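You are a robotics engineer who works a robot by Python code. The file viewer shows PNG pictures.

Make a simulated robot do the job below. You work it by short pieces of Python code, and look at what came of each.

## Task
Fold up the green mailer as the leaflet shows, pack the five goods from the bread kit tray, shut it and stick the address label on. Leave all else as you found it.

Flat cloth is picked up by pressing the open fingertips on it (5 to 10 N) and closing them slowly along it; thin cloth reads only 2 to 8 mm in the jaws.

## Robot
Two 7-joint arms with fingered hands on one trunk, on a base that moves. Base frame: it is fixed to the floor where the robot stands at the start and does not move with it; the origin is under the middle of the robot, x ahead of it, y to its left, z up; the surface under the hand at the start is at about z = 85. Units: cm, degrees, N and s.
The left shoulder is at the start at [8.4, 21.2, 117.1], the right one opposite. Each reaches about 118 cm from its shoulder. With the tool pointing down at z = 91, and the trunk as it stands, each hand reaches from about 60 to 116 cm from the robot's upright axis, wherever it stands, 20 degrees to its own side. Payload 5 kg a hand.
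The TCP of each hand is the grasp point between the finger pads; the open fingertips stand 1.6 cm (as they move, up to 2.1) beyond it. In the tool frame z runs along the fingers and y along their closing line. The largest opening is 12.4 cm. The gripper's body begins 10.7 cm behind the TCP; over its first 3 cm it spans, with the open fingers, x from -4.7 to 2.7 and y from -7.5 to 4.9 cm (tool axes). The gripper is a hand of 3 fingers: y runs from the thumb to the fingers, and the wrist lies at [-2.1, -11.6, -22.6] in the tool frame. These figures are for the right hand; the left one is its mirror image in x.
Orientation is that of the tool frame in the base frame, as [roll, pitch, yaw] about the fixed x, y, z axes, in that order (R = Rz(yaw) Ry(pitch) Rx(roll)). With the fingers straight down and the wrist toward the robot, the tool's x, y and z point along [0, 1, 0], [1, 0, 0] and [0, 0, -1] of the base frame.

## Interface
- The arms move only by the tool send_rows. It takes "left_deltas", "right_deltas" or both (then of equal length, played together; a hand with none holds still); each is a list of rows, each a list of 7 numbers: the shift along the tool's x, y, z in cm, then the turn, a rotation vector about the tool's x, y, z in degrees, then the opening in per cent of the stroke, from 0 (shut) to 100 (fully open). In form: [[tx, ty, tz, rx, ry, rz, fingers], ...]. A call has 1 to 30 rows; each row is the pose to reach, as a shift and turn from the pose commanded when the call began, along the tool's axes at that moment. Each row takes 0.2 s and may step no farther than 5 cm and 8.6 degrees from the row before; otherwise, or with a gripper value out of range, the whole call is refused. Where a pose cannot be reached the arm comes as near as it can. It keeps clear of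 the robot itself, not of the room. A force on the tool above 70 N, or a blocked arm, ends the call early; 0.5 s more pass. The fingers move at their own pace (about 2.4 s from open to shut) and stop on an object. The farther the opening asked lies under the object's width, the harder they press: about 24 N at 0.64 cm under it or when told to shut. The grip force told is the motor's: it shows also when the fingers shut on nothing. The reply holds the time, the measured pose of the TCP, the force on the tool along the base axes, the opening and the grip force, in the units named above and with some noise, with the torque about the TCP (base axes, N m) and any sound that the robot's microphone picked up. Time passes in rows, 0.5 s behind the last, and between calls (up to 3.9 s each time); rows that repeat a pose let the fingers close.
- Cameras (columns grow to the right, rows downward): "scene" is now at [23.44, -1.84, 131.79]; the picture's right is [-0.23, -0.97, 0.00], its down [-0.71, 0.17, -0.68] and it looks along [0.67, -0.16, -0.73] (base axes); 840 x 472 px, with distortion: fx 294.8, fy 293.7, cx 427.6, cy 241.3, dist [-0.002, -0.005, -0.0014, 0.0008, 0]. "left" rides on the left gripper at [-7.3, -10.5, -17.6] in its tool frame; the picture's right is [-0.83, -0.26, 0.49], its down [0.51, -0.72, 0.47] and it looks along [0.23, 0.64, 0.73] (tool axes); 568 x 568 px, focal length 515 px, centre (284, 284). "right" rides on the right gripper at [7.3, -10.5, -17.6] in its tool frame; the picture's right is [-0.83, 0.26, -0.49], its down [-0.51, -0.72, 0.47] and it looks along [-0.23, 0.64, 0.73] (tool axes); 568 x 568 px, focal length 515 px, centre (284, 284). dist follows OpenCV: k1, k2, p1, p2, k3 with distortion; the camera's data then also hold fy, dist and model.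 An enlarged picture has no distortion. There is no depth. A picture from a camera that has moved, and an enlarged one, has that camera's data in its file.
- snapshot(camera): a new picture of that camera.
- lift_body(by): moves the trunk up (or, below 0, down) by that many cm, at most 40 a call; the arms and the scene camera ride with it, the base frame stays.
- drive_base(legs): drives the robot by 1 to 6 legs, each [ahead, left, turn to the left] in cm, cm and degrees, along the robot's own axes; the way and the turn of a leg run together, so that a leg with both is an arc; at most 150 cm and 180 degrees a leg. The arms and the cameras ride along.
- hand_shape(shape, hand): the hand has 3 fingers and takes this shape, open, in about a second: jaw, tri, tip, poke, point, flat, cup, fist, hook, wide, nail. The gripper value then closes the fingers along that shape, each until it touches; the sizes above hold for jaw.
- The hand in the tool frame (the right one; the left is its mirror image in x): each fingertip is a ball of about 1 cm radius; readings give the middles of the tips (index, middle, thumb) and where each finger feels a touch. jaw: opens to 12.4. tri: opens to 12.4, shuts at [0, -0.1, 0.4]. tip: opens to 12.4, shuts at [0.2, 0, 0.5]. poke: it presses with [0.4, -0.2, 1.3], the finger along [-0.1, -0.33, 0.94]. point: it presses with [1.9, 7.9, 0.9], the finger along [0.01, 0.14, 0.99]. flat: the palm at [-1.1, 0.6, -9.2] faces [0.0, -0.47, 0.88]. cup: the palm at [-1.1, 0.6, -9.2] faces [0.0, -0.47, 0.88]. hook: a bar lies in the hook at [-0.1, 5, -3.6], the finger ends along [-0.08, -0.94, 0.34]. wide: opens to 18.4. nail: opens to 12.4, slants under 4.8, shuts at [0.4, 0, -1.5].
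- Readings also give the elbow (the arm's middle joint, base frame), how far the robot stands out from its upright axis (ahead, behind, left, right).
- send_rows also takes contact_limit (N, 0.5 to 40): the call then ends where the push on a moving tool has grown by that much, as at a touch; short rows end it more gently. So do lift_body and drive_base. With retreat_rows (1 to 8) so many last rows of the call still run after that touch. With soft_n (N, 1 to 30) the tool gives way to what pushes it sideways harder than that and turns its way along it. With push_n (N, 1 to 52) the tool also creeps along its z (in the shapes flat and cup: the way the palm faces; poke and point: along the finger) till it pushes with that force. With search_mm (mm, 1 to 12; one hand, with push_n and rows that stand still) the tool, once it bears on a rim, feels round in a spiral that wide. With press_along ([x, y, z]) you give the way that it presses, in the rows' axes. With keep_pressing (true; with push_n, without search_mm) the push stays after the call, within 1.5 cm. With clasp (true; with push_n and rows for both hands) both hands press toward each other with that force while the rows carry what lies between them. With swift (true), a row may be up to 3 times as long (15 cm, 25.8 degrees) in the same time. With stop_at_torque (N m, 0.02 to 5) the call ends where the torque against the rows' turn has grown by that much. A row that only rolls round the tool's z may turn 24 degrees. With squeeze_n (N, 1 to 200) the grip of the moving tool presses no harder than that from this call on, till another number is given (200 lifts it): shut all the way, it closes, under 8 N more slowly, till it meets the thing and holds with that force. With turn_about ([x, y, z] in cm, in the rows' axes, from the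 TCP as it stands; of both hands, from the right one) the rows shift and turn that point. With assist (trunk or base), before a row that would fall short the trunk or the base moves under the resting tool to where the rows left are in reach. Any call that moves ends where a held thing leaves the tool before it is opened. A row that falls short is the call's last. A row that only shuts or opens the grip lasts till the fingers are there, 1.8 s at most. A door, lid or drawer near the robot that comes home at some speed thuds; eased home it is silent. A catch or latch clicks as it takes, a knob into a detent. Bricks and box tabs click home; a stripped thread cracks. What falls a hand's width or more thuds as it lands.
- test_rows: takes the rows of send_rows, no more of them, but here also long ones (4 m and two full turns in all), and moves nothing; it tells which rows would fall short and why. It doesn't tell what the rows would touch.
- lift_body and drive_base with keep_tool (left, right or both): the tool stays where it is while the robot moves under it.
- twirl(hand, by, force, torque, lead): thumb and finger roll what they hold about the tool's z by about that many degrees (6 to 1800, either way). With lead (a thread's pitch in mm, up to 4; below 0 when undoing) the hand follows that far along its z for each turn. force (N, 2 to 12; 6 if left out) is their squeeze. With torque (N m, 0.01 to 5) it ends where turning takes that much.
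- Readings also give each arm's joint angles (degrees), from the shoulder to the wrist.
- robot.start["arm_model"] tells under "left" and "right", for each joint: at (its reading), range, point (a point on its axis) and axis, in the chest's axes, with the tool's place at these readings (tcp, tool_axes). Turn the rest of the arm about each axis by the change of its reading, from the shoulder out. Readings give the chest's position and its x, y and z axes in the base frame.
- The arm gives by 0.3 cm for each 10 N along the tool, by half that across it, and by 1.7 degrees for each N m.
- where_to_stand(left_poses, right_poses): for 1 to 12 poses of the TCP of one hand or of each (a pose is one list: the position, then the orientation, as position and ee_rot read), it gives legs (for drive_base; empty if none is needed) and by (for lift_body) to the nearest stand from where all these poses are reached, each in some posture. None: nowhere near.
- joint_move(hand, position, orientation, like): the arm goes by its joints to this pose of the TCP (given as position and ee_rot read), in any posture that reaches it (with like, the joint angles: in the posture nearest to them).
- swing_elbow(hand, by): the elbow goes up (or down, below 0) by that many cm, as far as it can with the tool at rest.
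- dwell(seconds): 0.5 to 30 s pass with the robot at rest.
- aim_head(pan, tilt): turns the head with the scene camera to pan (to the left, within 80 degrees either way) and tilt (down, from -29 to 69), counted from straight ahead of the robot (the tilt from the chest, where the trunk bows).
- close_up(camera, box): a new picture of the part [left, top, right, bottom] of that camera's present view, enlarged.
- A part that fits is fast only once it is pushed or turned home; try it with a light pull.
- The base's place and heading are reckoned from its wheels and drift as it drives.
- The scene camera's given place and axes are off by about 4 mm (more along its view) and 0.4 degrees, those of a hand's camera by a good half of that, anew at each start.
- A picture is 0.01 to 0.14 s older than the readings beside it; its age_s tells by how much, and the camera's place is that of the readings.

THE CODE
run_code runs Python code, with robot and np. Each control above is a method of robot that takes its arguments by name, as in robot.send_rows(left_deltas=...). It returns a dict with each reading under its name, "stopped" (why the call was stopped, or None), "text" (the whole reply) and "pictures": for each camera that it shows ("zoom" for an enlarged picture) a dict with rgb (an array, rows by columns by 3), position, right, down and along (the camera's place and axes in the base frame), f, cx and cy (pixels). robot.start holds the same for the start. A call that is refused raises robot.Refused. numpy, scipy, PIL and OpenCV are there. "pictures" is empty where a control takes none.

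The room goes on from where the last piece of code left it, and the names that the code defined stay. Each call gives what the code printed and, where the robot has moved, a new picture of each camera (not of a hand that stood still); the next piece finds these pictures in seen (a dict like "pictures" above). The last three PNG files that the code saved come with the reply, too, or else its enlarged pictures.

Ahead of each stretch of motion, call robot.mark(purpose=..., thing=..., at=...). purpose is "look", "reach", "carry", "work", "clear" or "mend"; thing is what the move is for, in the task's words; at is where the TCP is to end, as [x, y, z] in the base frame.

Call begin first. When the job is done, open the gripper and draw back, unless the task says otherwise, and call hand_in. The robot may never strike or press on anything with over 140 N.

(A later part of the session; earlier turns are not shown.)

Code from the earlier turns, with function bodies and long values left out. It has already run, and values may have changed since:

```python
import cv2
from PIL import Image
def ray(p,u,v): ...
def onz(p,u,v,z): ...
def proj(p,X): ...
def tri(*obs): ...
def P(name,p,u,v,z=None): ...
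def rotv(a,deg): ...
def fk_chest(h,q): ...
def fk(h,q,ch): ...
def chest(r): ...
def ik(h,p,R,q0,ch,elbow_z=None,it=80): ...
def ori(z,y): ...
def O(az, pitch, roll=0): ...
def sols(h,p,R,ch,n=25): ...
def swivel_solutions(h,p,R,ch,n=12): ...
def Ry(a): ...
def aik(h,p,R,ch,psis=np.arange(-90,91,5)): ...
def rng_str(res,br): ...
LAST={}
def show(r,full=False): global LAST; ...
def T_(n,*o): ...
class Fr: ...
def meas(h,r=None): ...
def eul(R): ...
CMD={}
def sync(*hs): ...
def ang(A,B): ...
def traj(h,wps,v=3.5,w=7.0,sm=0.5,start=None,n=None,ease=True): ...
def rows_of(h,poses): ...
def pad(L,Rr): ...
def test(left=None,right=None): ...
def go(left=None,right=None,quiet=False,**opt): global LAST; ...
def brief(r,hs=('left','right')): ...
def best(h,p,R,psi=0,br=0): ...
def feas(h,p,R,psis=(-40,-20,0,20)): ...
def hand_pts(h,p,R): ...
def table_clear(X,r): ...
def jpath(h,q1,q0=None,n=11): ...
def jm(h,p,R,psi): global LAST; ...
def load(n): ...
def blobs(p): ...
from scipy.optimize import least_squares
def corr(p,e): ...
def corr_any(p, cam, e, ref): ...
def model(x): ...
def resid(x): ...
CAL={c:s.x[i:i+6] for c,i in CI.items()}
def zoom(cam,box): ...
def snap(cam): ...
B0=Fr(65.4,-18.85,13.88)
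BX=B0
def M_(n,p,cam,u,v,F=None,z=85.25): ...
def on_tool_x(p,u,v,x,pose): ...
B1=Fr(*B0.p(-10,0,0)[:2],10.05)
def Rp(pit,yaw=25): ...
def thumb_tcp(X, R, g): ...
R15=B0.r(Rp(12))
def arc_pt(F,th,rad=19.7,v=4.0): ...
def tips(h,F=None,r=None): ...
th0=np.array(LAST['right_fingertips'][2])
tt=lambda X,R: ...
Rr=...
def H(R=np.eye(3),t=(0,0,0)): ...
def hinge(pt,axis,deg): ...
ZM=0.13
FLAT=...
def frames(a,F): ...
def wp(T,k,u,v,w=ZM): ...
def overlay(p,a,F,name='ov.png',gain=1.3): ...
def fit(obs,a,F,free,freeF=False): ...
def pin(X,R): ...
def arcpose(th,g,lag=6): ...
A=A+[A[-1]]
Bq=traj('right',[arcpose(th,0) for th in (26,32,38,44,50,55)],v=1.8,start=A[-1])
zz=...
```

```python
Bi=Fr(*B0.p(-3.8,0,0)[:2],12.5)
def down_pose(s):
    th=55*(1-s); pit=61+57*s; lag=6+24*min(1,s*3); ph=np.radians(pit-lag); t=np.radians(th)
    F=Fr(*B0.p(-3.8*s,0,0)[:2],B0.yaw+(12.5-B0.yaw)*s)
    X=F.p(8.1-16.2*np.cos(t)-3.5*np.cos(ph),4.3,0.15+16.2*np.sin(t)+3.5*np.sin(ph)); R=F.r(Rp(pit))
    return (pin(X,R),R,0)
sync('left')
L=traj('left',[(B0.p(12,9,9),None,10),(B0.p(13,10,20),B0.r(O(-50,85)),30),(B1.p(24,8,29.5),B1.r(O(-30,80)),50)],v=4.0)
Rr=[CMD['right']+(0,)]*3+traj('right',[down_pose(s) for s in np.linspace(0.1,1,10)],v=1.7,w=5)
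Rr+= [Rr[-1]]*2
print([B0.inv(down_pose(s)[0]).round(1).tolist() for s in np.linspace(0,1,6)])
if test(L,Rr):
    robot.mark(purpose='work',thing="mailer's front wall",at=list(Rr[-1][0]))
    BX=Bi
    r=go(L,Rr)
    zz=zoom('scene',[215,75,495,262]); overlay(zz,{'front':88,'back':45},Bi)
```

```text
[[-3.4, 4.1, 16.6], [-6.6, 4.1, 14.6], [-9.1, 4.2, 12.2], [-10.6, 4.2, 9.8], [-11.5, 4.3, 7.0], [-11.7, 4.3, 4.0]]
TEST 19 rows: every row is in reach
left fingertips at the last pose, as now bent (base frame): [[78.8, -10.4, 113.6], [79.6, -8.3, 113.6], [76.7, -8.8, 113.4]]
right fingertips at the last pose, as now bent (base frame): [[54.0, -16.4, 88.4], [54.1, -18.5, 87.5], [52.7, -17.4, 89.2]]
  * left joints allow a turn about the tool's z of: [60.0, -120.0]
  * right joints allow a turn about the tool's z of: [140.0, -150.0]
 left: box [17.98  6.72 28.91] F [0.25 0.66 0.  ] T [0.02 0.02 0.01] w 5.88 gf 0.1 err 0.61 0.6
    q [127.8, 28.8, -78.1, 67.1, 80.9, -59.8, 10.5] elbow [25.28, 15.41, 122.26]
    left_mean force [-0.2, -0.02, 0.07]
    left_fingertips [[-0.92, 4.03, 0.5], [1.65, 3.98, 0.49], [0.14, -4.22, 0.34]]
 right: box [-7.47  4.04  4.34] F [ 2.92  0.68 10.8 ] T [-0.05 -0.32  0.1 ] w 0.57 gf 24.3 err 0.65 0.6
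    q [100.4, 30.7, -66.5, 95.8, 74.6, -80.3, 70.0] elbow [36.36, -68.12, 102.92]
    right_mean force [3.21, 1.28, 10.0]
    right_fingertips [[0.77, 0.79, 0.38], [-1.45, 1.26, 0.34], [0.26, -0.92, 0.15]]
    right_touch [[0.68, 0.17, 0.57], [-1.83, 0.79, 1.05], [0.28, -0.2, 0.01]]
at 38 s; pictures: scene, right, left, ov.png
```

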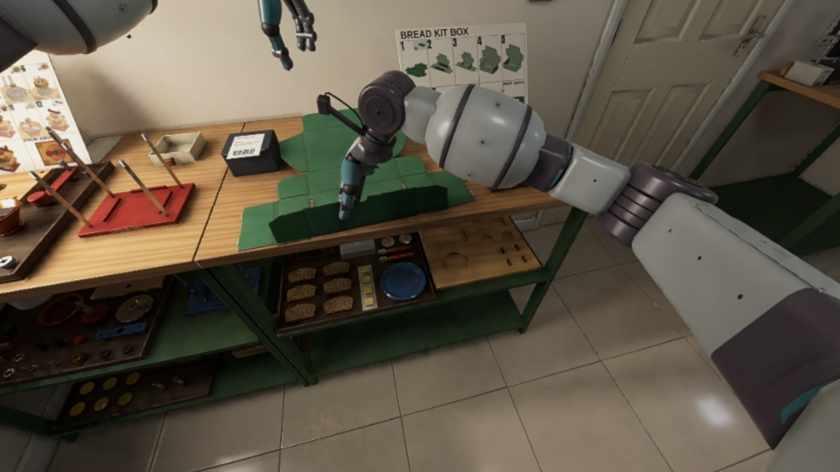

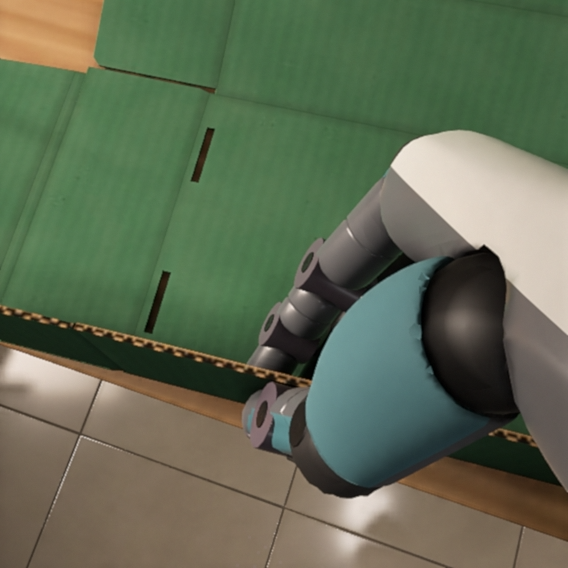

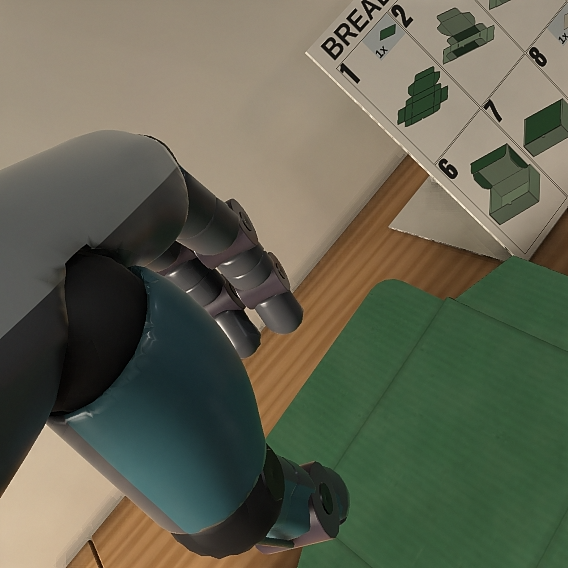

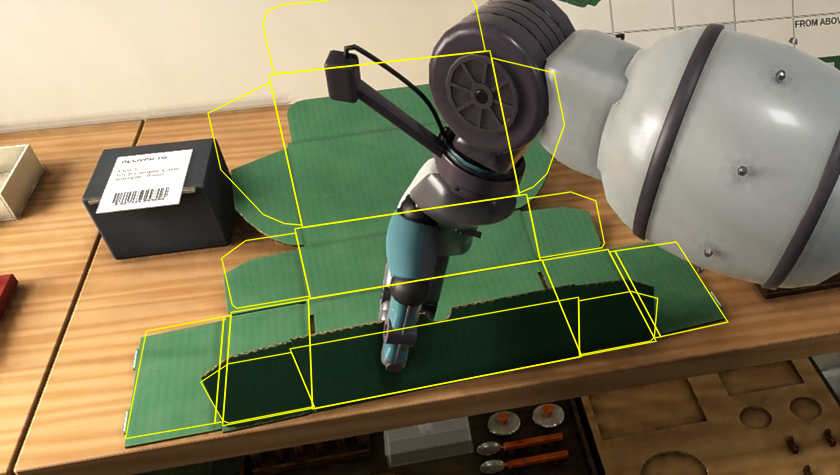

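```python
def cam(n): return corr(seen[n],CAL[n])
cR=cam('right'); cL=cam('left'); 
zs=zoom('scene',[230,105,370,260])
overlay(zs,{'front':105,'back':18},Bi,'ov1.png'); overlay(cR,{'front':105,'back':18},Bi,'ov2.png'); overlay(cL,{'front':105,'back':18},Bi,'ov3.png')
```

```text
at 38 s; pictures: ov1.png, ov2.png, ov3.png
```

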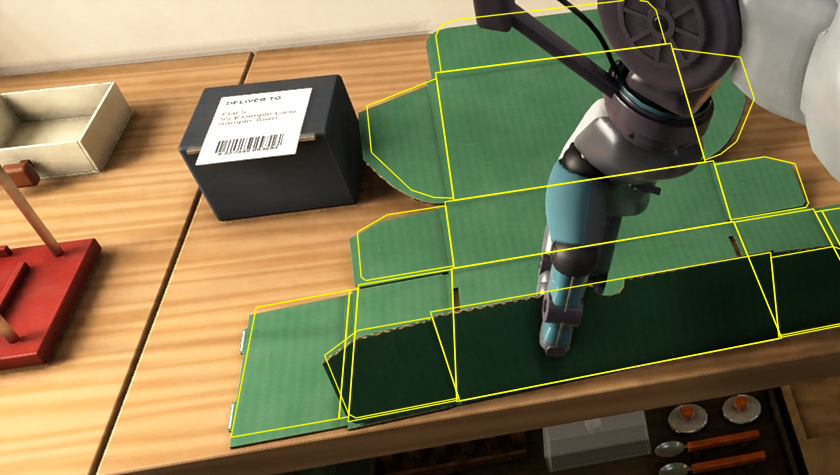

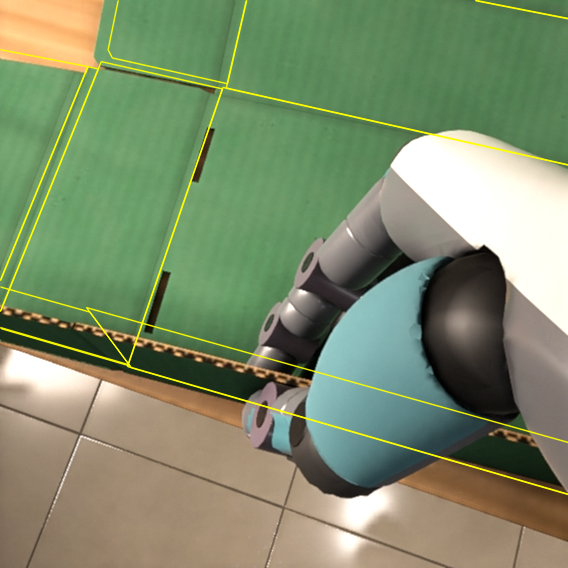

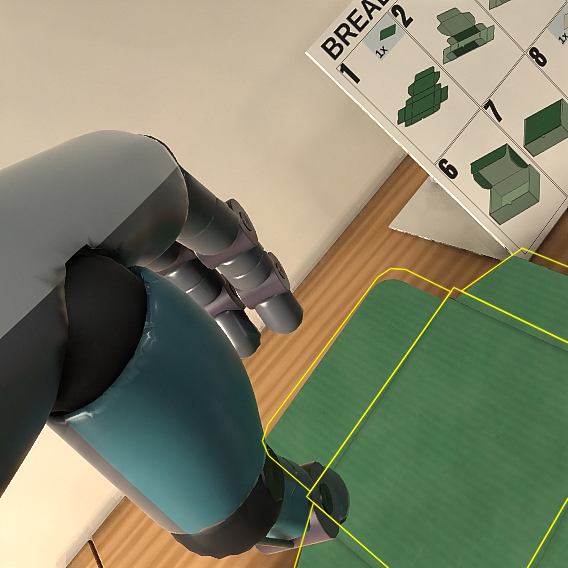

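```python
obs=[(zs,'iL',(-7.27,27.27),(231,446)),(zs,'iL',(7.27,27.27),(247,313)),(zs,'base',(8.1,12.05),(449,270)),(zs,'dL',(27.6,17.55),(359,112)),(zs,'dL',(22,17.55),(363,160)),(zs,'lid',(30.65,11.2),(430,80)),
(zs,'FL',(-13.45,19.3),(324,359)),(zs,'FL',(-14.8,16.75),(354,332)),(zs,'BL',(13.45,19.3),(351,240)),
(cR,'base',(8.1,12.05),(215,91)),(cR,'base',(4.15,11.63),(203,155)),(cR,'base',(-4.15,11.63),(158,302)),(cR,'oL',(8,19.55),(89,68)),
(cL,'lid',(30.65,-11.2),(450,297)),(cL,'dR',(27.6,-17.55),(513,256))]
A_,F_=fit(obs,{'front':100,'back':18,'lid':0},Bi,['front','back','lid'],True)
overlay(cR,A_,F_,'ov2.png')
print(tips('right',F_))
```

```text
{'front': 108.5, 'back': 14.9, 'lid': 3.0} Fr(61.54,-19.54,13.70,85.00) res [0.19 0.19 0.19 0.11 0.14 0.23 0.05 0.16 0.11 0.05 0.05 0.09 0.13 0.17 0.19]
[[-6.56  4.79  3.96]
 [-6.62  2.77  2.92]
 [-8.09  4.26  4.75]]
at 38 s; pictures: ov2.png
```

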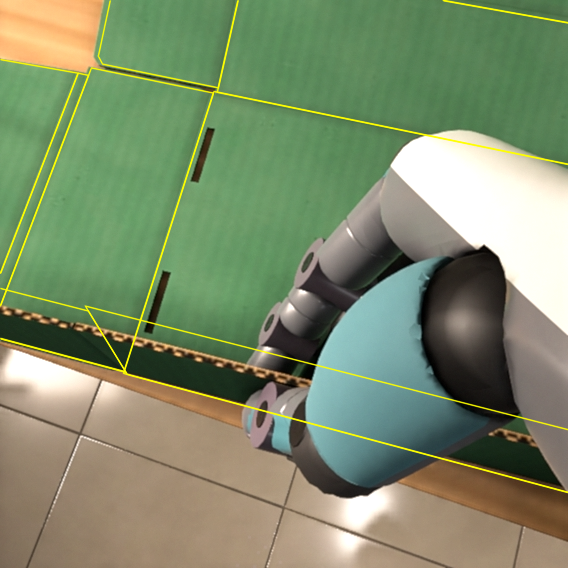

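```python
Bc=F_; B1=Fr(*B0.p(-10,0,0)[:2],10.05)
p,R=meas('right'); pc=Bc.inv(p+R@np.array([0,0,0.3])); print(pc, np.round(Bc.R.T@R,2))
Rrel=Bc.R.T@R
def fw(F,ph,pit,dr=0,dz=0):
    a=np.radians(ph); rad=4.2+dr
    R=F.r(rotv([0,1,0],pit-118)@Rrel)
    return (F.p(-8.1-rad*np.cos(a),pc[1],0.13+rad*np.sin(a)+dz)-R@np.array([0,0,0.3]),R)
B1c=Fr(B1.o[0],B1.o[1],9.4)
A=traj('right',[fw(Bc,ph,pit,-0.3)+(0,) for ph,pit in ((110,121),(120,124),(129,127))],v=0.7,w=2.5)
A+=[A[-1]]*2
Bq=traj('right',[fw(Bc,112,112,-0.2)+(0,),fw(Bc,93,94,0,0.1)+(0,),fw(B1c,91,92,0,0.05)+(0,1.3)],start=A[-1],w=6)
Cq=traj('right',[(None,None,32)],start=Bq[-1],sm=0); Cq+=[Cq[-1]]*2
print(len(A),len(Bq),len(Cq))
if test(right=A+Bq+Cq):
    robot.mark(purpose='work',thing="mailer's front wall",at=list(Bq[-1][0]))
    BX=B1
    r=go(right=A+Bq+Cq)
    cR=corr(r['pictures']['right'],CAL['right']); zs=zoom('scene',[215,105,495,290])
    overlay(zs,{'front':90,'back':15,'lid':3},B1,'ov1.png'); overlay(cR,{'front':90,'back':15,'lid':3},B1,'ov2.png')
```

```text
[-7.4   4.08  4.1 ] [[ 0.22  0.88 -0.42]
 [ 0.9  -0.02  0.44]
 [ 0.38 -0.47 -0.79]]
9 13 6
TEST 28 rows: every row is in reach
right fingertips at the last pose, as now bent (base frame): [[48.2, -17.7, 89.5], [48.9, -19.6, 88.5], [46.6, -18.5, 89.5]]
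  * right joints allow a turn about the tool's z of: [90.0, -240.0]
 left: box [23.91  7.89 28.88] F [-0.17 -0.98  0.4 ] T [-0.01  0.    0.04] w 5.88 gf 0.1 err 0.64 0.6
 right: box [-7.58  4.12  4.65] F [-0.44  0.38 -0.4 ] T [-0.   -0.01  0.01] w 3.84 gf 0.1 err 0.4 0.6
    q [94.2, 39.3, -68.5, 121.8, 43.5, -73.3, 87.7] elbow [32.05, -75.01, 100.12]
    right_mean force [0.01, 0.1, 0.14]
    right_fingertips [[0.87, 3.01, 0.36], [-1.56, 2.92, 0.44], [-0.09, -2.99, 0.31]]
Traceback (most recent call last):
  File "code40", line 19, in <module>
    cR=corr(r['pictures']['right'],CAL['right']); zs=zoom('scene',[215,105,495,290])
            ~~~~~~~~~~~~~^^^^^^^^^
KeyError: 'right'
at 45 s; pictures: scene, right
```

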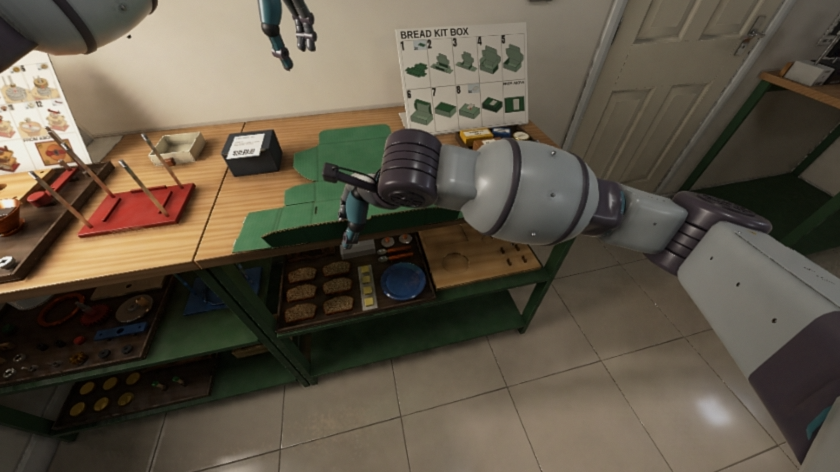

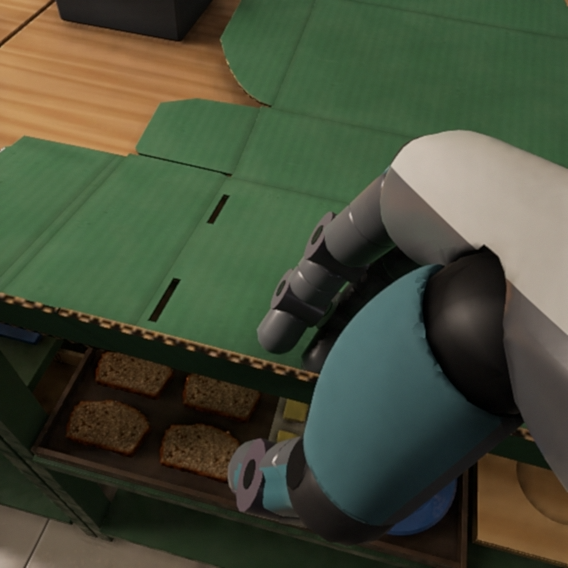

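```python
cR=cam('right'); zs=zoom('scene',[225,115,405,262])
overlay(zs,{'front':80,'back':15,'lid':3},B1,'ov1.png'); overlay(cR,{'front':80,'back':15,'lid':3},B1,'ov2.png')
```

```text
at 45 s; pictures: ov1.png, ov2.png
```

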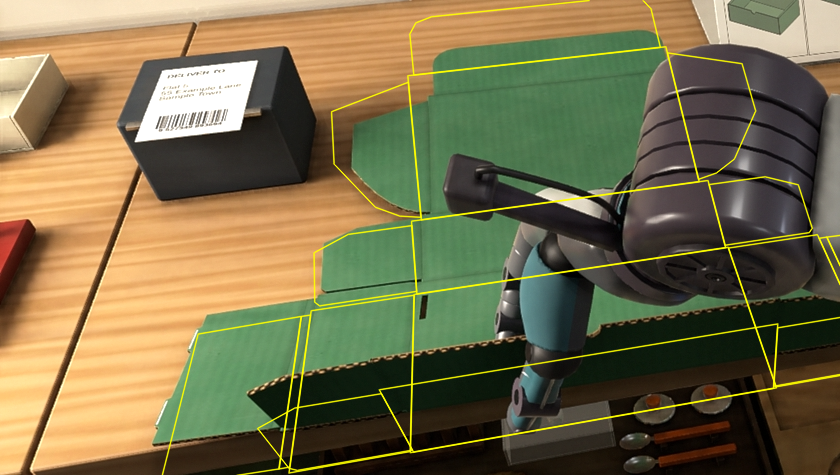

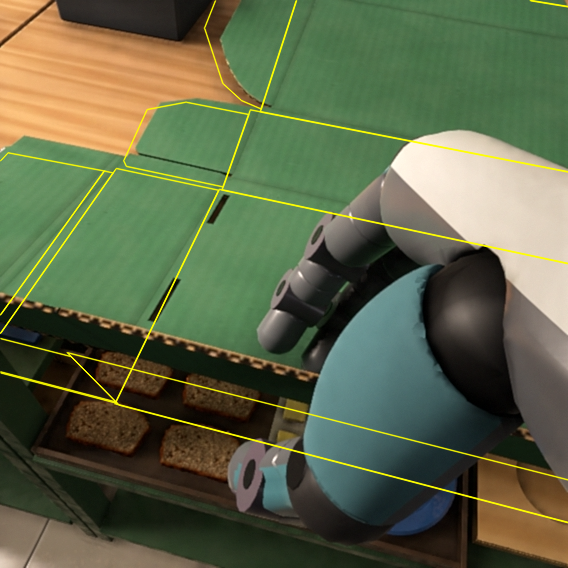

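```python
obs=[(zs,'iL',(-7.27,27.27),(153,443)),(zs,'iL',(7.27,27.27),(205,315)),(zs,'base',(8.1,12.05),(421,281)),(zs,'dL',(27.6,17.55),(353,123)),(zs,'dL',(22,17.55),(351,170)),(zs,'lid',(30.65,11.2),(429,96)),
(zs,'FL',(-13.45,19.3),(248,393)),(zs,'FL',(-14.8,16.75),(292,374)),(zs,'base',(4.15,11.63),(424,307)),
(cR,'base',(8.1,12.05),(231,174)),(cR,'base',(4.15,11.63),(218,209)),(cR,'base',(-4.15,11.63),(164,300)),(cR,'iL',(7.27,27.27),(22,137)),(cR,'dL',(22,17.55),(221,41)),(cR,'lid',(15.4,11.2),(270,105)),(cR,'BL',(14.8,16.75),(196,99))]
A_,F_=fit(obs,{'front':85,'back':15,'lid':0,'tilt':5},B1,['front','back','lid','tilt','oL'],True)
overlay(zs,A_,F_,'ov1.png'); overlay(cR,A_,F_,'ov2.png')
print(B1.inv(F_.o),tips('right',F_))
```

```text
{'front': 67.5, 'back': 16.3, 'lid': -1.2, 'tilt': 6.7, 'oL': 0.5} Fr(57.04,-21.20,9.09,85.00) res [0.11 0.03 0.06 0.27 0.14 0.22 0.04 0.32 0.14 0.17 0.1  0.16 0.24 0.13 0.22 0.34]
[ 1.34 -0.19  0.  ] [[ -5.97   5.07   4.58]
 [ -6.13   2.94   3.43]
 [-11.99   4.25   4.47]]
at 45 s; pictures: ov1.png, ov2.png
```

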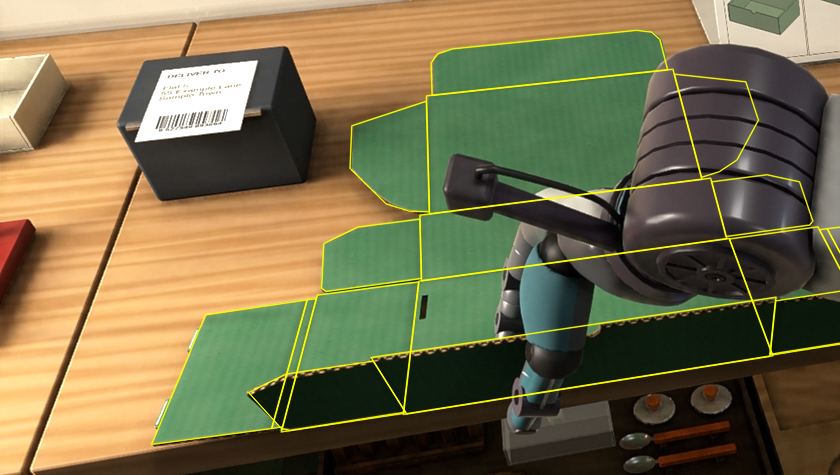

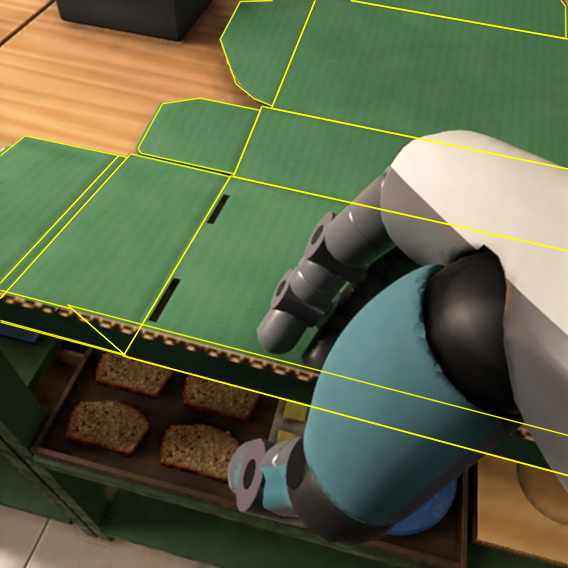

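```python
B2=Fr(57.04,-21.20,9.09); BX=B2
def tiploc(h,g):
    s=1 if h=='right' else -1; y=1.05+6.12*g/100
    return np.array([[0.82*s,y,0.45],[-1.57*s,y,0.47],[0,-y-0.05,0.3]])
def fing_tcp(h,X,R,g): return np.array(X)-R@tiploc(h,g)[:2].mean(0)
def lid_pose(F,chi,d,v,az,pit,rho,g=75):
    R=F.r(O(az,pit,rho)); c=np.radians(chi); e=np.array([np.cos(c),0,np.sin(c)]); n=np.array([-np.sin(c),0,np.cos(c)])
    T=tiploc('left',g)[:2]; off=(T-T.mean(0))@(F.R.T@R).T
    X=np.array([8.1,v,0.13])+e*d-n*(1.05+(off@n).max())
    return (fing_tcp('left',F.p(X),R,g),R,g)
Rin=B2.r(O(-62,22,-155))
pre=(fing_tcp('left',B2.p(18.6,21.0,2.0),Rin,75),Rin,75); ins=(fing_tcp('left',B2.p(20.6,14.6,1.9),Rin,75),Rin,75)
hi=(fing_tcp('left',B2.p(17.5,21.5,13),B2.r(O(-62,35,-135)),75),B2.r(O(-62,35,-135)),75)
arcA=[lid_pose(B2,chi,d,v,az,pit,rho) for chi,d,v,az,pit,rho in [(25,12.8,14,-66,22,-150),(40,12.6,13.3,-72,24,-138),(55,12.4,13,-78,26,-125),(70,12.2,13,-84,28,-112),(85,12,13,-88,30,-100),(96,12,13,-90,30,-92)]]
for x in [hi,pre,ins]+arcA:
    w=x[0]+x[1]@np.array([2.1,-11.6,-22.6]); c_=x[0]+x[1]@np.array([-7.3,-10.5,-17.6])
    print(B2.inv(x[0]),'wrist',B2.inv(w),'cam',B2.inv(c_),feas('left',x[0],x[1],(-20,0)))
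Rh=B2.r(Rp(92,8))
Rr=traj('right',[(fing_tcp('right',B2.p(-2.5,1.5,2.6),B2.r(Rp(92,14)),75),B2.r(Rp(92,14)),75),(fing_tcp('right',B2.p(-0.5,0,1.9),Rh,100),Rh,100)])
L=traj('left',[hi,pre+(2.5,)])
print(len(L),len(Rr)); test(L,Rr); test(left=L[::2]+traj('left',[ins]+arcA,start=L[-1])[::2])
print(np.array([B2.inv(x[0]+x[1]@tiploc('left',x[2])[1]) for x in L]).round(1))
```

```text
[15.18 17.93 16.75] wrist [-0.25 26.33 35.21] cam [ 9.8  23.22 37.15] -90..40 [ 93  62 -74 128] [ 93  73 -60 134]
[17.52 18.67  7.06] wrist [ 3.37 30.8  24.45] cam [14.   29.94 25.34] -90..40 [ 84  73 -63 135] [ 84  86 -49 138]
[19.52 12.27  6.96] wrist [ 5.37 24.4  24.35] cam [16.   23.54 25.24] -90..45 [ 81  71 -62 139] [ 81  83 -49 143]
[18.49 11.64  9.4 ] wrist [ 4.38 24.6  26.21] cam [14.78 22.62 27.81] -90..45 [ 84  71 -62 133] [ 84  84 -48 137]
[15.56 10.9  11.64] wrist [ 1.22 24.86 27.42] cam [10.66 20.79 30.39] -90..45 [ 90  69 -59 122] [ 90  79 -45 128]
[12.09 10.97 13.01] wrist [-2.15 26.5  27.35] cam [ 5.58 20.38 31.51] -90..40 [ 96  68 -54 109] [ 96  77 -39 115]
[ 8.4  11.72 13.58] wrist [-5.05 29.24 26.31] cam [ 0.34 21.45 31.29] -90..40 [100  72 -48  91] [100  79 -32  97]
[ 4.85 12.53 13.38] wrist [-7.61 31.71 24.63] cam [-4.59 22.95 29.98] -90..35 [104  77 -41  72] [104  85 -25  77]
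[ 2.42 13.11 12.91] wrist [-9.25 33.53 22.75] cam [-7.82 24.52 28.35] -90..20,30..35 [105  84 -37  58] [105  96 -20  58]
23 11
TEST 23 rows: every row is in reach
left fingertips at the last pose, as now bent (base frame): [[72.8, 2.2, 88.4], [70.8, 1.1, 87.4], [70.9, -2.5, 94.9]]
right fingertips at the last pose, as now bent (base frame): [[52.6, -20.7, 87.1], [52.9, -23.1, 86.7], [46.8, -22.6, 87.4]]
TEST 20 rows: every row is in reach
left fingertips at the last pose, as now bent (base frame): [[61.5, -8.1, 97.8], [61.2, -6.8, 95.6], [53.4, -9.0, 97.3]]
[[26.9  8.  29.7]
 [26.7  8.6 29.1]
 [26.3  9.6 28.2]
 [25.9 10.6 27.3]
 [25.5 11.5 26.3]
 [25.1 12.5 25.3]
 [24.5 13.5 24.2]
 [24.  14.4 23.2]
 [23.4 15.3 22.1]
 [22.7 16.3 20.9]
 [22.  17.1 19.9]
 [21.3 17.9 18.7]
 [20.5 18.7 17.6]
 [19.7 19.4 16.4]
 [18.8 20.1 15.2]
 [18.  20.7 14.1]
 [17.1 21.2 12.9]
 [16.7 21.4 11. ]
 [16.9 21.3  8.5]
 [17.1 21.1  5.8]
 [17.4 20.8  3.2]
 [17.5 20.7  1.7]
 [17.6 20.7  1.5]]
at 45 s; pictures: scene
```

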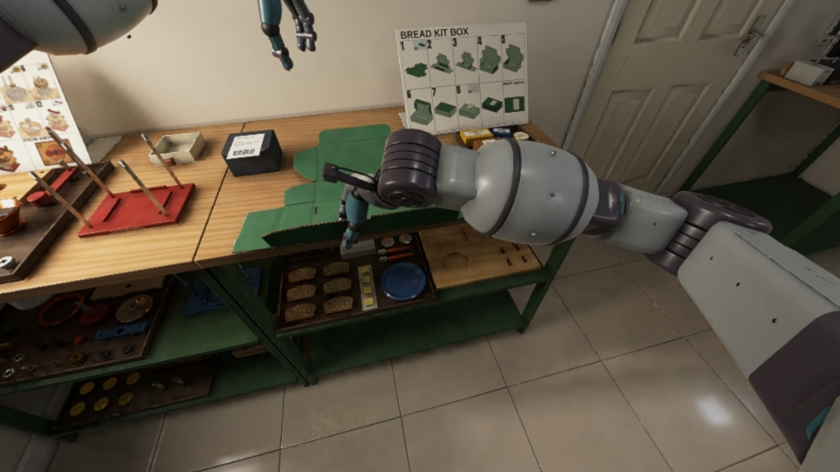

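```python
G=90
pre=(fing_tcp('left',B2.p(18.6,21.0,2.25),Rin,G),Rin,G); ins=(fing_tcp('left',B2.p(20.8,14.6,2.1),Rin,G),Rin,G)
Rhi=B2.r(O(-62,30,-145)); hi=(fing_tcp('left',B2.p(17.5,21.5,11),Rhi,G),Rhi,G)
L=traj('left',[hi,pre+(2.5,)],w=7.6)
robot.mark(purpose='reach',thing="mailer's lid and back wall",at=list(pre[0]))
go(L,Rr,quiet=True)
r=go(right=[CMD['right']+(100,)]*5,push_n=14,keep_pressing=True)
print(tips('left'),tips('right'))
zs=zoom('scene',[215,85,495,270]); overlay(zs,{'front':67,'back':16,'lid':-1},B2,'ov1.png')
```

```text
* right joints allow a turn about the tool's z of: [90.0, -240.0]
 left: box [16.96 18.41  7.77] F [ 0.44  0.23 -0.3 ] T [-0.   -0.02  0.02] w 11.24 gf 0.1 err 0.52 0.3
 right: box [-7.44  0.33  2.07] F [-1.41 -3.12 10.8 ] T [-0.27 -0.81 -0.19] w 11.66 gf 0.0 err 0.0 0.0
    q [100.0, 36.5, -74.8, 118.8, 41.0, -85.5, 80.4] elbow [34.34, -72.53, 102.75]
    right_mean force [-1.01, -1.39, 8.52]
    right_still pressing with 14
    right_fingertips [[0.82, 6.88, 0.57], [-1.59, 7.16, 0.39], [-0.03, -7.21, 0.31]]
    right_touch [None, [-2.16, 7.43, 1.52], None]
[[19.24 21.6   2.42]
 [17.24 20.81  1.41]
 [15.68 14.77 13.12]] [[ -0.56   1.17   1.52]
 [ -0.3   -1.24   1.37]
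 [-14.65   0.39   1.86]]
at 51 s; pictures: scene, right, left, ov1.png
```

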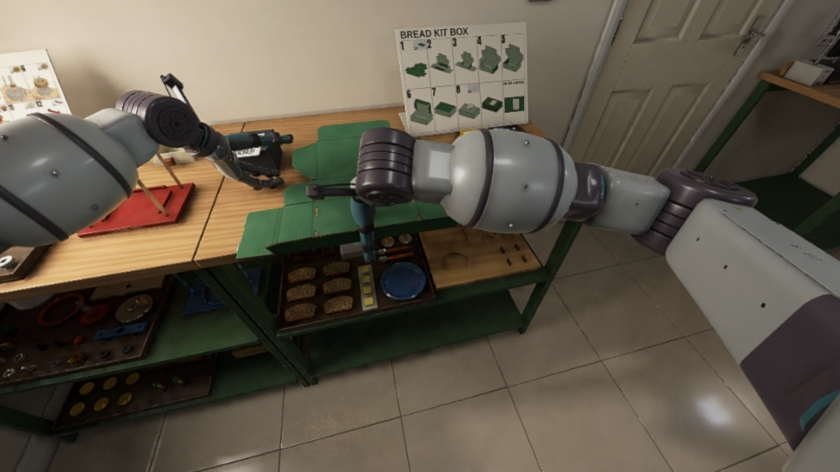

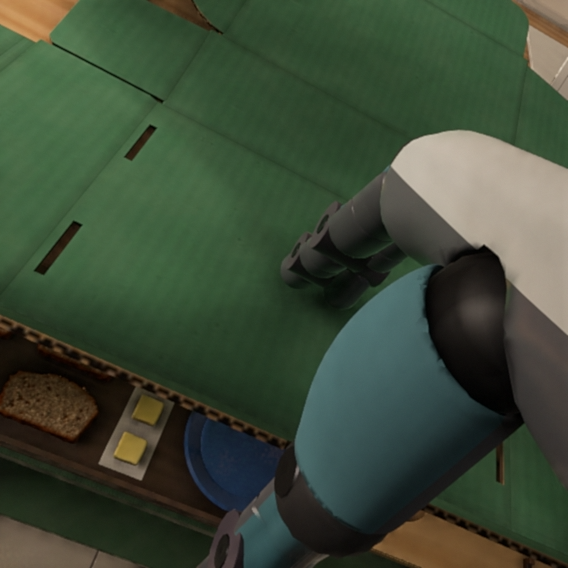

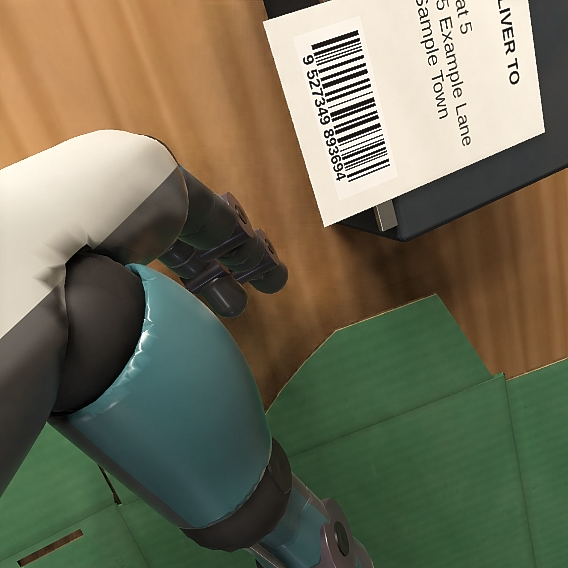

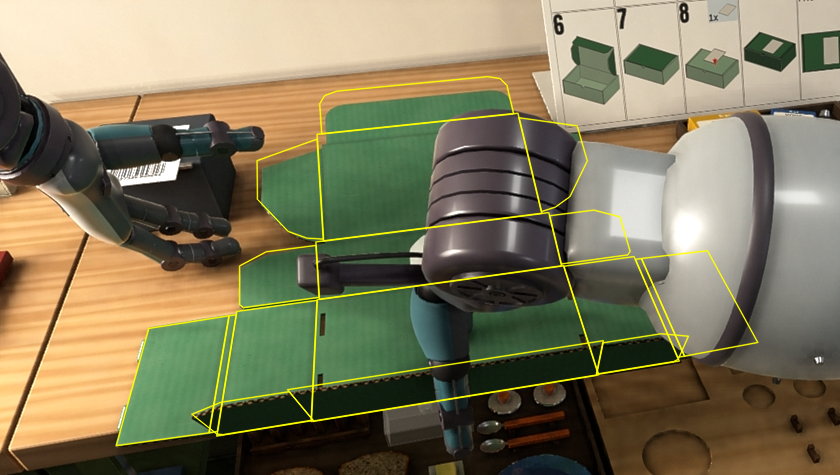

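```python
cR=cam('right'); cL=cam('left'); Lab1=cL
obs=[(zs,'iL',(-7.27,27.27),(117,445)),(zs,'iL',(7.27,27.27),(149,328)),(zs,'dL',(27.6,17.55),(261,173)),(zs,'lid',(30.65,11.2),(322,149)),(zs,'FL',(-13.45,19.3),(193,416)),
(cR,'base',(8.1,12.05),(162,101)),(cR,'base',(4.15,11.63),(141,142)),(cR,'base',(-4.15,11.63),(58,247)),(cR,'lid',(15.4,11.2),(221,33)),
(cL,'dL',(27.6,17.55),(436,295)),(cL,'dL',(22,17.55),(335,331)),(cL,'lid',(30.65,11.2),(502,373)),(cL,'base',(4.15,11.63),(52,548))]
A_,F_=fit(obs,{'front':66,'back':15,'lid':0},B2,['front','back','lid','dL'],True)
overlay(cR,A_,F_,'ov2.png'); T=frames(A_,F_); print([F_.inv(wp(T,'dL',*x)) for x in [(17.1,14.6),(22,17.55),(27.6,17.55)]])
```

```text
{'front': 65.2, 'back': 15.9, 'lid': -7.0, 'dL': 1.3} Fr(56.99,-21.25,8.83,85.00) res [0.03 0.07 0.47 0.31 0.06 0.25 0.18 0.12 0.25 0.35 0.18 0.35 0.43]
[array([16.79, 14.6 ,  2.45]), array([21.62, 17.55,  3.27]), array([27.16, 17.55,  4.14])]
at 51 s; pictures: ov2.png
```

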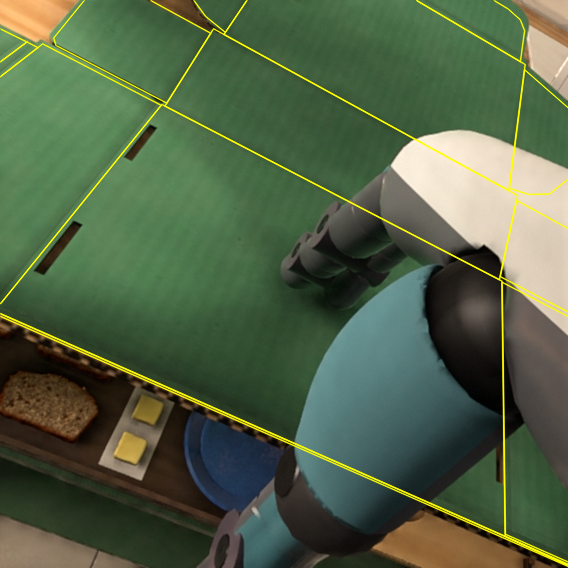

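```python
B2=Fr(57.0,-21.23,8.95); BX=B2
sync('left')
Rin2=B2.r(O(-63,21,-169))
ins0=(fing_tcp('left',B2.p(19.6,18.6,1.62),Rin2,G),Rin2,G); ins=(fing_tcp('left',B2.p(20.8,14.8,1.7),Rin2,G),Rin2,G)
arcA=[lid_pose(B2,chi,d,v,az,pit,rho,G) for chi,d,v,az,pit,rho in [(22,12.9,14,-66,21,-160),(38,12.6,13.3,-72,24,-142),(55,12.4,13,-78,26,-125),(70,12.2,13,-84,28,-112),(85,12,13,-88,30,-100),(97,12,13,-90,30,-92)]]
L=traj('left',[ins0+(1.5,),ins+(1.3,)]+arcA,v=2.2,w=6.5)
L+=[L[-1]]*2
print(len(L))
robot.mark(purpose='work',thing="mailer's back wall",at=list(L[-1][0]))
r=go(L)
zs=zoom('scene',[215,35,495,270]); overlay(zs,{'front':65,'back':90,'lid':15},B2,'ov1.png')
```

```text
24
  * left joints allow a turn about the tool's z of: [10.0, -170.0]
 left: box [ 1.39 12.98 12.89] F [2.  1.1 0. ] T [0.01 0.01 0.07] w 11.21 gf 0.1 err 0.15 0.3
    q [98.7, 61.1, -72.2, 106.7, 89.1, -25.9, 60.7] elbow [3.5, 32.05, 107.66]
    left_mean force [1.28, 1.74, 0.43]
    left_fingertips [[-0.88, 6.54, 0.55], [1.56, 6.6, 0.57], [0.07, -6.59, 0.39]]
    left_touch [[-0.97, 5.77, 0.77], None, None]
 right: box [-7.13  0.2   2.06] F [ 1.26 -1.62 15.  ] T [-0.35 -1.14 -0.08] w 11.77 gf 0.0 err 0.3 0.9
at 56 s; pictures: scene, left, ov1.png
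```

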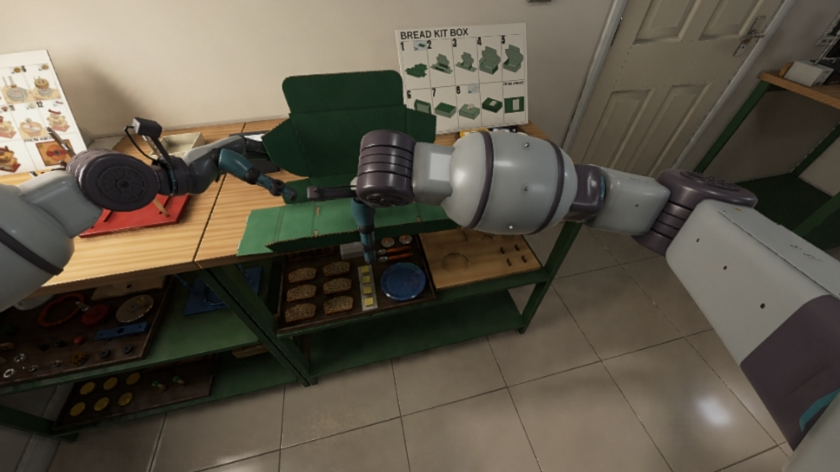

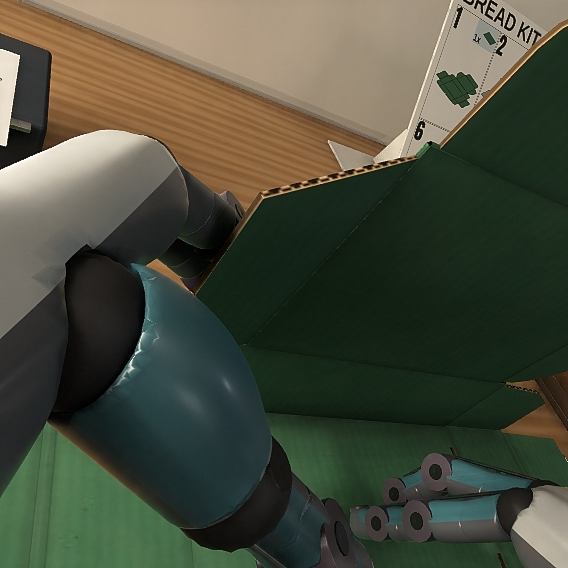

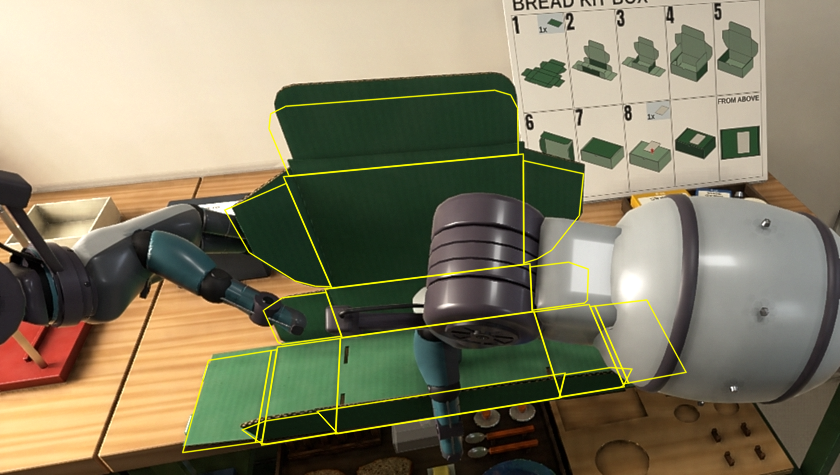

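```python
cL=cam('left')
obs=[(zs,'iL',(-7.27,27.27),(183,451)),(zs,'iL',(7.27,27.27),(211,356)),(zs,'dL',(27.6,17.55),(229,206)),(zs,'dR',(27.6,-17.55),(585,165)),(zs,'lid',(30.65,11.2),(287,167)),(zs,'FL',(-13.45,19.3),(242,424)),
(cL,'dL',(27.6,17.55),(261,195)),(cL,'dL',(22,17.55),(196,293)),(cL,'lid',(30.65,11.2),(428,144)),(cL,'lid',(15.3,11.2),(243,345)),(cL,'base',(8.1,-12.05),(446,426)),(cL,'back',(15.25,-11.95),(507,384))]
A_,F_=fit(obs,{'front':66,'back':90,'lid':8},B2,['front','back','lid','dL'],True)
```

```text
{'front': 69.9, 'back': 90.7, 'lid': 5.4, 'dL': 18.3} Fr(56.72,-21.58,7.43,85.00) res [0.22 0.32 0.33 0.11 0.58 0.07 0.38 0.29 0.35 0.22 0.38 0.44]
at 56 s; pictures: none, as the robot has not moved
```

```python
B2=Fr(56.9,-21.35,8.4); BX=B2
sync('left','right')
L=traj('left',[lid_pose(B2,chi,d,v,az,pit,rho,G) for chi,d,v,az,pit,rho in [(80,12,13,-88,30,-100),(62,12,13,-86,30,-108),(47,12,13,-84,30,-114)]],v=2.6)
Rh=B2.r(Rp(91,3))
pr=tips('right')[:2].mean(0)
Rr=[CMD['right']+(100,)]*(len(L)-2)+traj('right',[(fing_tcp('right',B2.p(pr[0],-1.5,3.6),Rh,100),Rh,100),(fing_tcp('right',B2.p(-0.8,-20.5,3.6),Rh,100),Rh,100),(fing_tcp('right',B2.p(-0.8,-22.3,1.8),Rh,100),Rh,100,2)],v=4)
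if test(L,Rr):
    robot.mark(purpose='reach',thing="mailer's right side wall",at=list(Rr[-1][0]))
    go(L,Rr,quiet=True)
    r=go(right=[CMD['right']+(100,)]*6,push_n=24,keep_pressing=True)
    print(tips('left'),LAST.get('left_touch'))
    zs=zoom('scene',[215,45,495,280]); overlay(zs,{'front':65,'back':48,'lid':0},B2,'ov1.png')
```

```text
TEST 14 rows: every row is in reach
left fingertips at the last pose, as now bent (base frame): [[72.8, -6.5, 93.7], [71.6, -5.7, 91.8], [61.3, -11.6, 97.7]]
right fingertips at the last pose, as now bent (base frame): [[58.7, -42.1, 85.7], [59.3, -44.5, 85.5], [44.9, -45.1, 86.7]]
  * right joints allow a turn about the tool's z of: [110.0, -220.0]
 left: box [11.59 11.25 10.75] F [0.14 0.28 0.2 ] T [-0.02  0.02 -0.01] w 11.31 gf 0.1 err 0.12 0.3
 right: box [ -7.81 -21.48   1.83] F [-1.64  3.27 23.6 ] T [-0.44 -1.73  0.21] w 11.8 gf 0.0 err 0.0 0.0
    q [96.7, 61.5, -71.2, 124.3, 46.3, -73.6, 65.4] elbow [22.99, -89.04, 106.73]
    right_mean force [-1.43, 3.73, 20.0]
    right_still pressing with 24
    right_fingertips [[0.82, 6.88, 0.57], [-1.58, 7.29, 0.54], [-0.03, -7.21, 0.31]]
    right_touch [None, [-2.22, 7.54, 1.56], None]
[[17.91 12.36  8.8 ]
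 [16.8  13.34  6.91]
 [ 5.73  9.01 12.82]] [[-1.7, 4.08, -5.39], None, None]
at 64 s; pictures: scene, right, left, ov1.png
```

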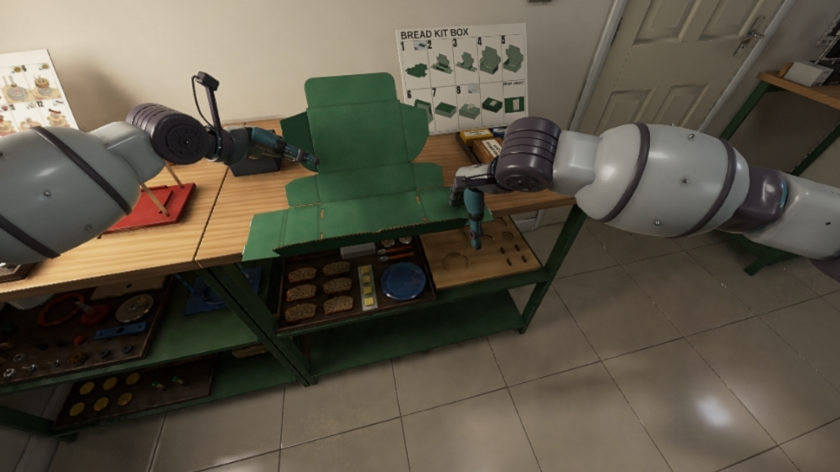

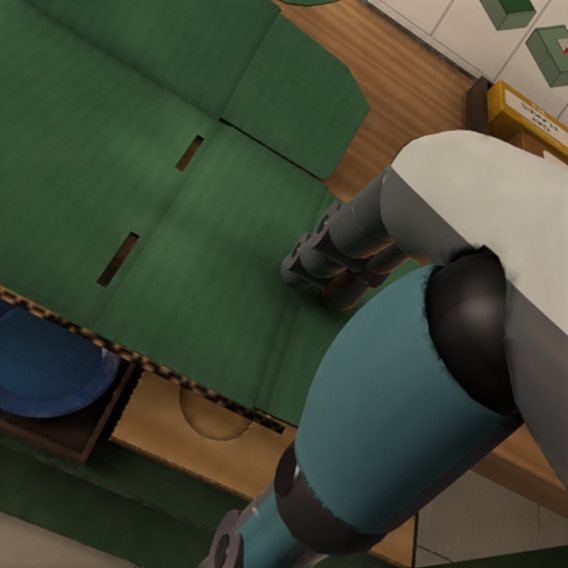

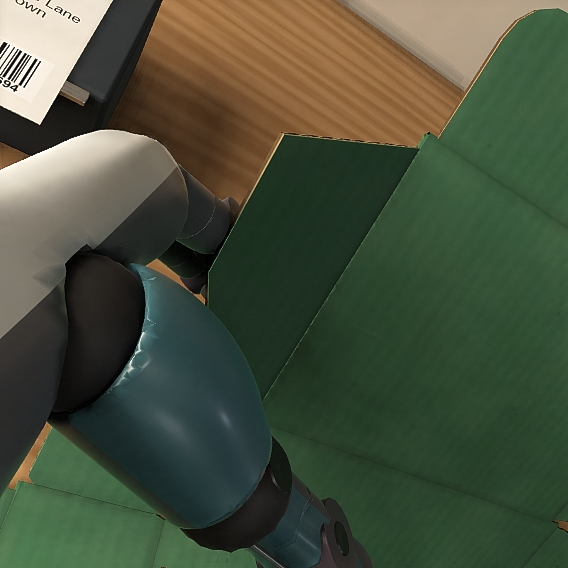

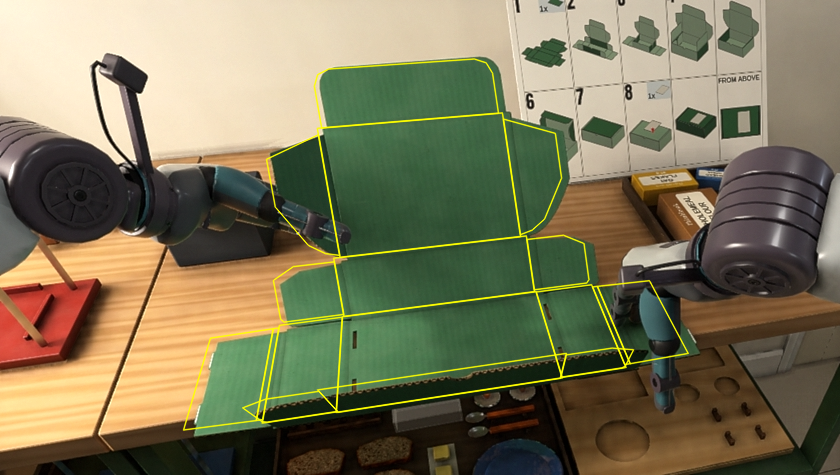

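```python
cL=cam('left'); cR=cam('right')
obs=[(zs,'iL',(-7.27,27.27),(194,435)),(zs,'iL',(7.27,27.27),(217,341)),(zs,'iR',(-7.27,-27.27),(700,353)),(zs,'base',(4.15,11.63),(354,340)),(zs,'base',(4.15,-11.63),(548,312)),(zs,'dL',(27.6,17.55),(268,153)),(zs,'lid',(30.65,11.2),(325,128)),(zs,'lid',(30.65,-11.2),(511,111)),(zs,'FL',(-13.45,19.3),(255,414)),
(cL,'dL',(27.6,17.55),(282,133)),(cL,'lid',(30.65,11.2),(427,133)),(cL,'back',(15.25,-11.95),(556,522)),(cL,'base',(8.1,12.05),(163,515)),
(cR,'base',(8.1,-12.05),(221,120)),(cR,'base',(4.15,-11.63),(189,153)),(cR,'base',(-4.15,-11.63),(118,260)),(cR,'BR',(13.45,-19.3),(370,106)),(cR,'FR',(-13.45,-19.3),(284,432))]
A_,F_=fit(obs,{'front':66,'back':48,'lid':0},B2,['front','back','lid','dL'],True)
overlay(zs,A_,F_,'ov1.png')
```

```text
{'front': 62.8, 'back': 50.6, 'lid': -0.5, 'dL': 21.3} Fr(56.42,-22.60,9.00,85.00) res [0.06 0.22 0.14 0.13 0.09 0.16 0.19 0.04 0.08 0.21 0.13 0.15 0.31 0.02 0.05 0.21 0.11 0.28]
at 64 s; pictures: ov1.png
```

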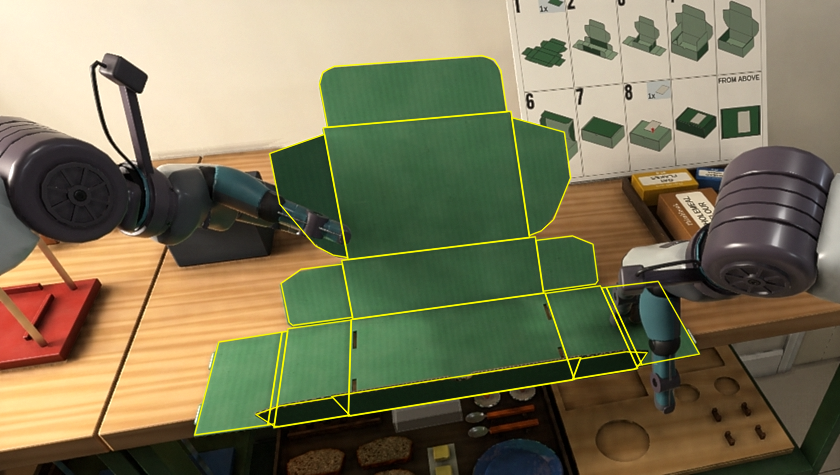

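```python
B3=Fr(56.42,-22.60,9.0); BX=B3
sync('left','right')
p,R=CMD['right']; piv=p+R@np.array([-2.2,7.5,1.56]); Q=rotv(B3.R[:,0],8)
print('lean check',B3.R.T@(Q@R)[:,2])
Rr=traj('right',[(piv+Q@(p-piv),Q@R,100)],w=3)
G=100
arcB=[lid_pose(B3,chi,d,v,az,pit,rho,G) for chi,d,v,az,pit,rho in [(60,12,13,-92,26,-112),(78,12,12.4,-100,26,-102),(95,12,12,-102,27,-95),(115,12,11.8,-98,29,-92),(135,12,11.8,-94,32,-92),(147,12,11.8,-92,34,-92),(156,12,11.8,-92,35,-92)]]
L=traj('left',arcB,v=2.0,w=6); L+=[L[-1]]*4
back=traj('left',[arcB[4],arcB[3],arcB[2],lid_pose(B3,74,12,13,-100,28,-96,G)],start=L[-1],v=3.2)
print(len(L),len(back))
for x in arcB: print(B3.inv(x[0]),'thumb',B3.inv(x[0]+x[1]@tiploc('left',100)[2]),'wrist',B3.inv(x[0]+x[1]@np.array([2.1,-11.6,-22.6])),feas('left',x[0],x[1],(-20,0)))
test(left=L)
```

```text
lean check [ 0.01  0.19 -0.98]
19 8
[ 8.58 12.31 12.86] thumb [ 1.84 11.09 15.16] wrist [-2.28 31.96 24.92] -90..30,40..40 [ 96  85 -46  75] [ 96  99 -31  74]
[ 4.79 13.21 13.51] thumb [-2.33 13.52 14.72] wrist [-3.32 35.11 23.74] -90..20,35..35 [ 96 100 -44  50] [ 96 121 -29  41]
[ 1.22 13.44 13.28] thumb [-5.93 14.39 13.71] wrist [-5.97 36.05 22.58] -90..15,30..35 [100 105 -42  40] [100 127 -28  27]
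[-2.72 12.89 12.39] thumb [-9.92 13.52 12.47] wrist [-11.41  34.9   21.87] -90..15,30..30 [109  94 -38  48] [109 111 -22  40]
[-6.27 12.36 10.64] thumb [-13.49  12.47  10.69] wrist [-16.5   33.19  21.18] -90..30 [117  79 -38  61] [117  84 -21  67]
[-8.08 12.08  9.03] thumb [-15.3   11.94   9.07] wrist [-19.05  32.16  20.26] -90..30 [121  71 -39  67] [121  69 -22  80]
[-9.21 12.07  7.57] thumb [-16.44  11.93   7.61] wrist [-20.19  31.95  19.15] -90..30 [122  68 -39  68] [122  65 -23  82]
TEST 19 rows: every row is in reach
left fingertips at the last pose, as now bent (base frame): [[52.1, -12.1, 92.7], [52.0, -10.7, 90.7], [39.0, -13.4, 92.4]]
at 66 s; pictures: scene
```

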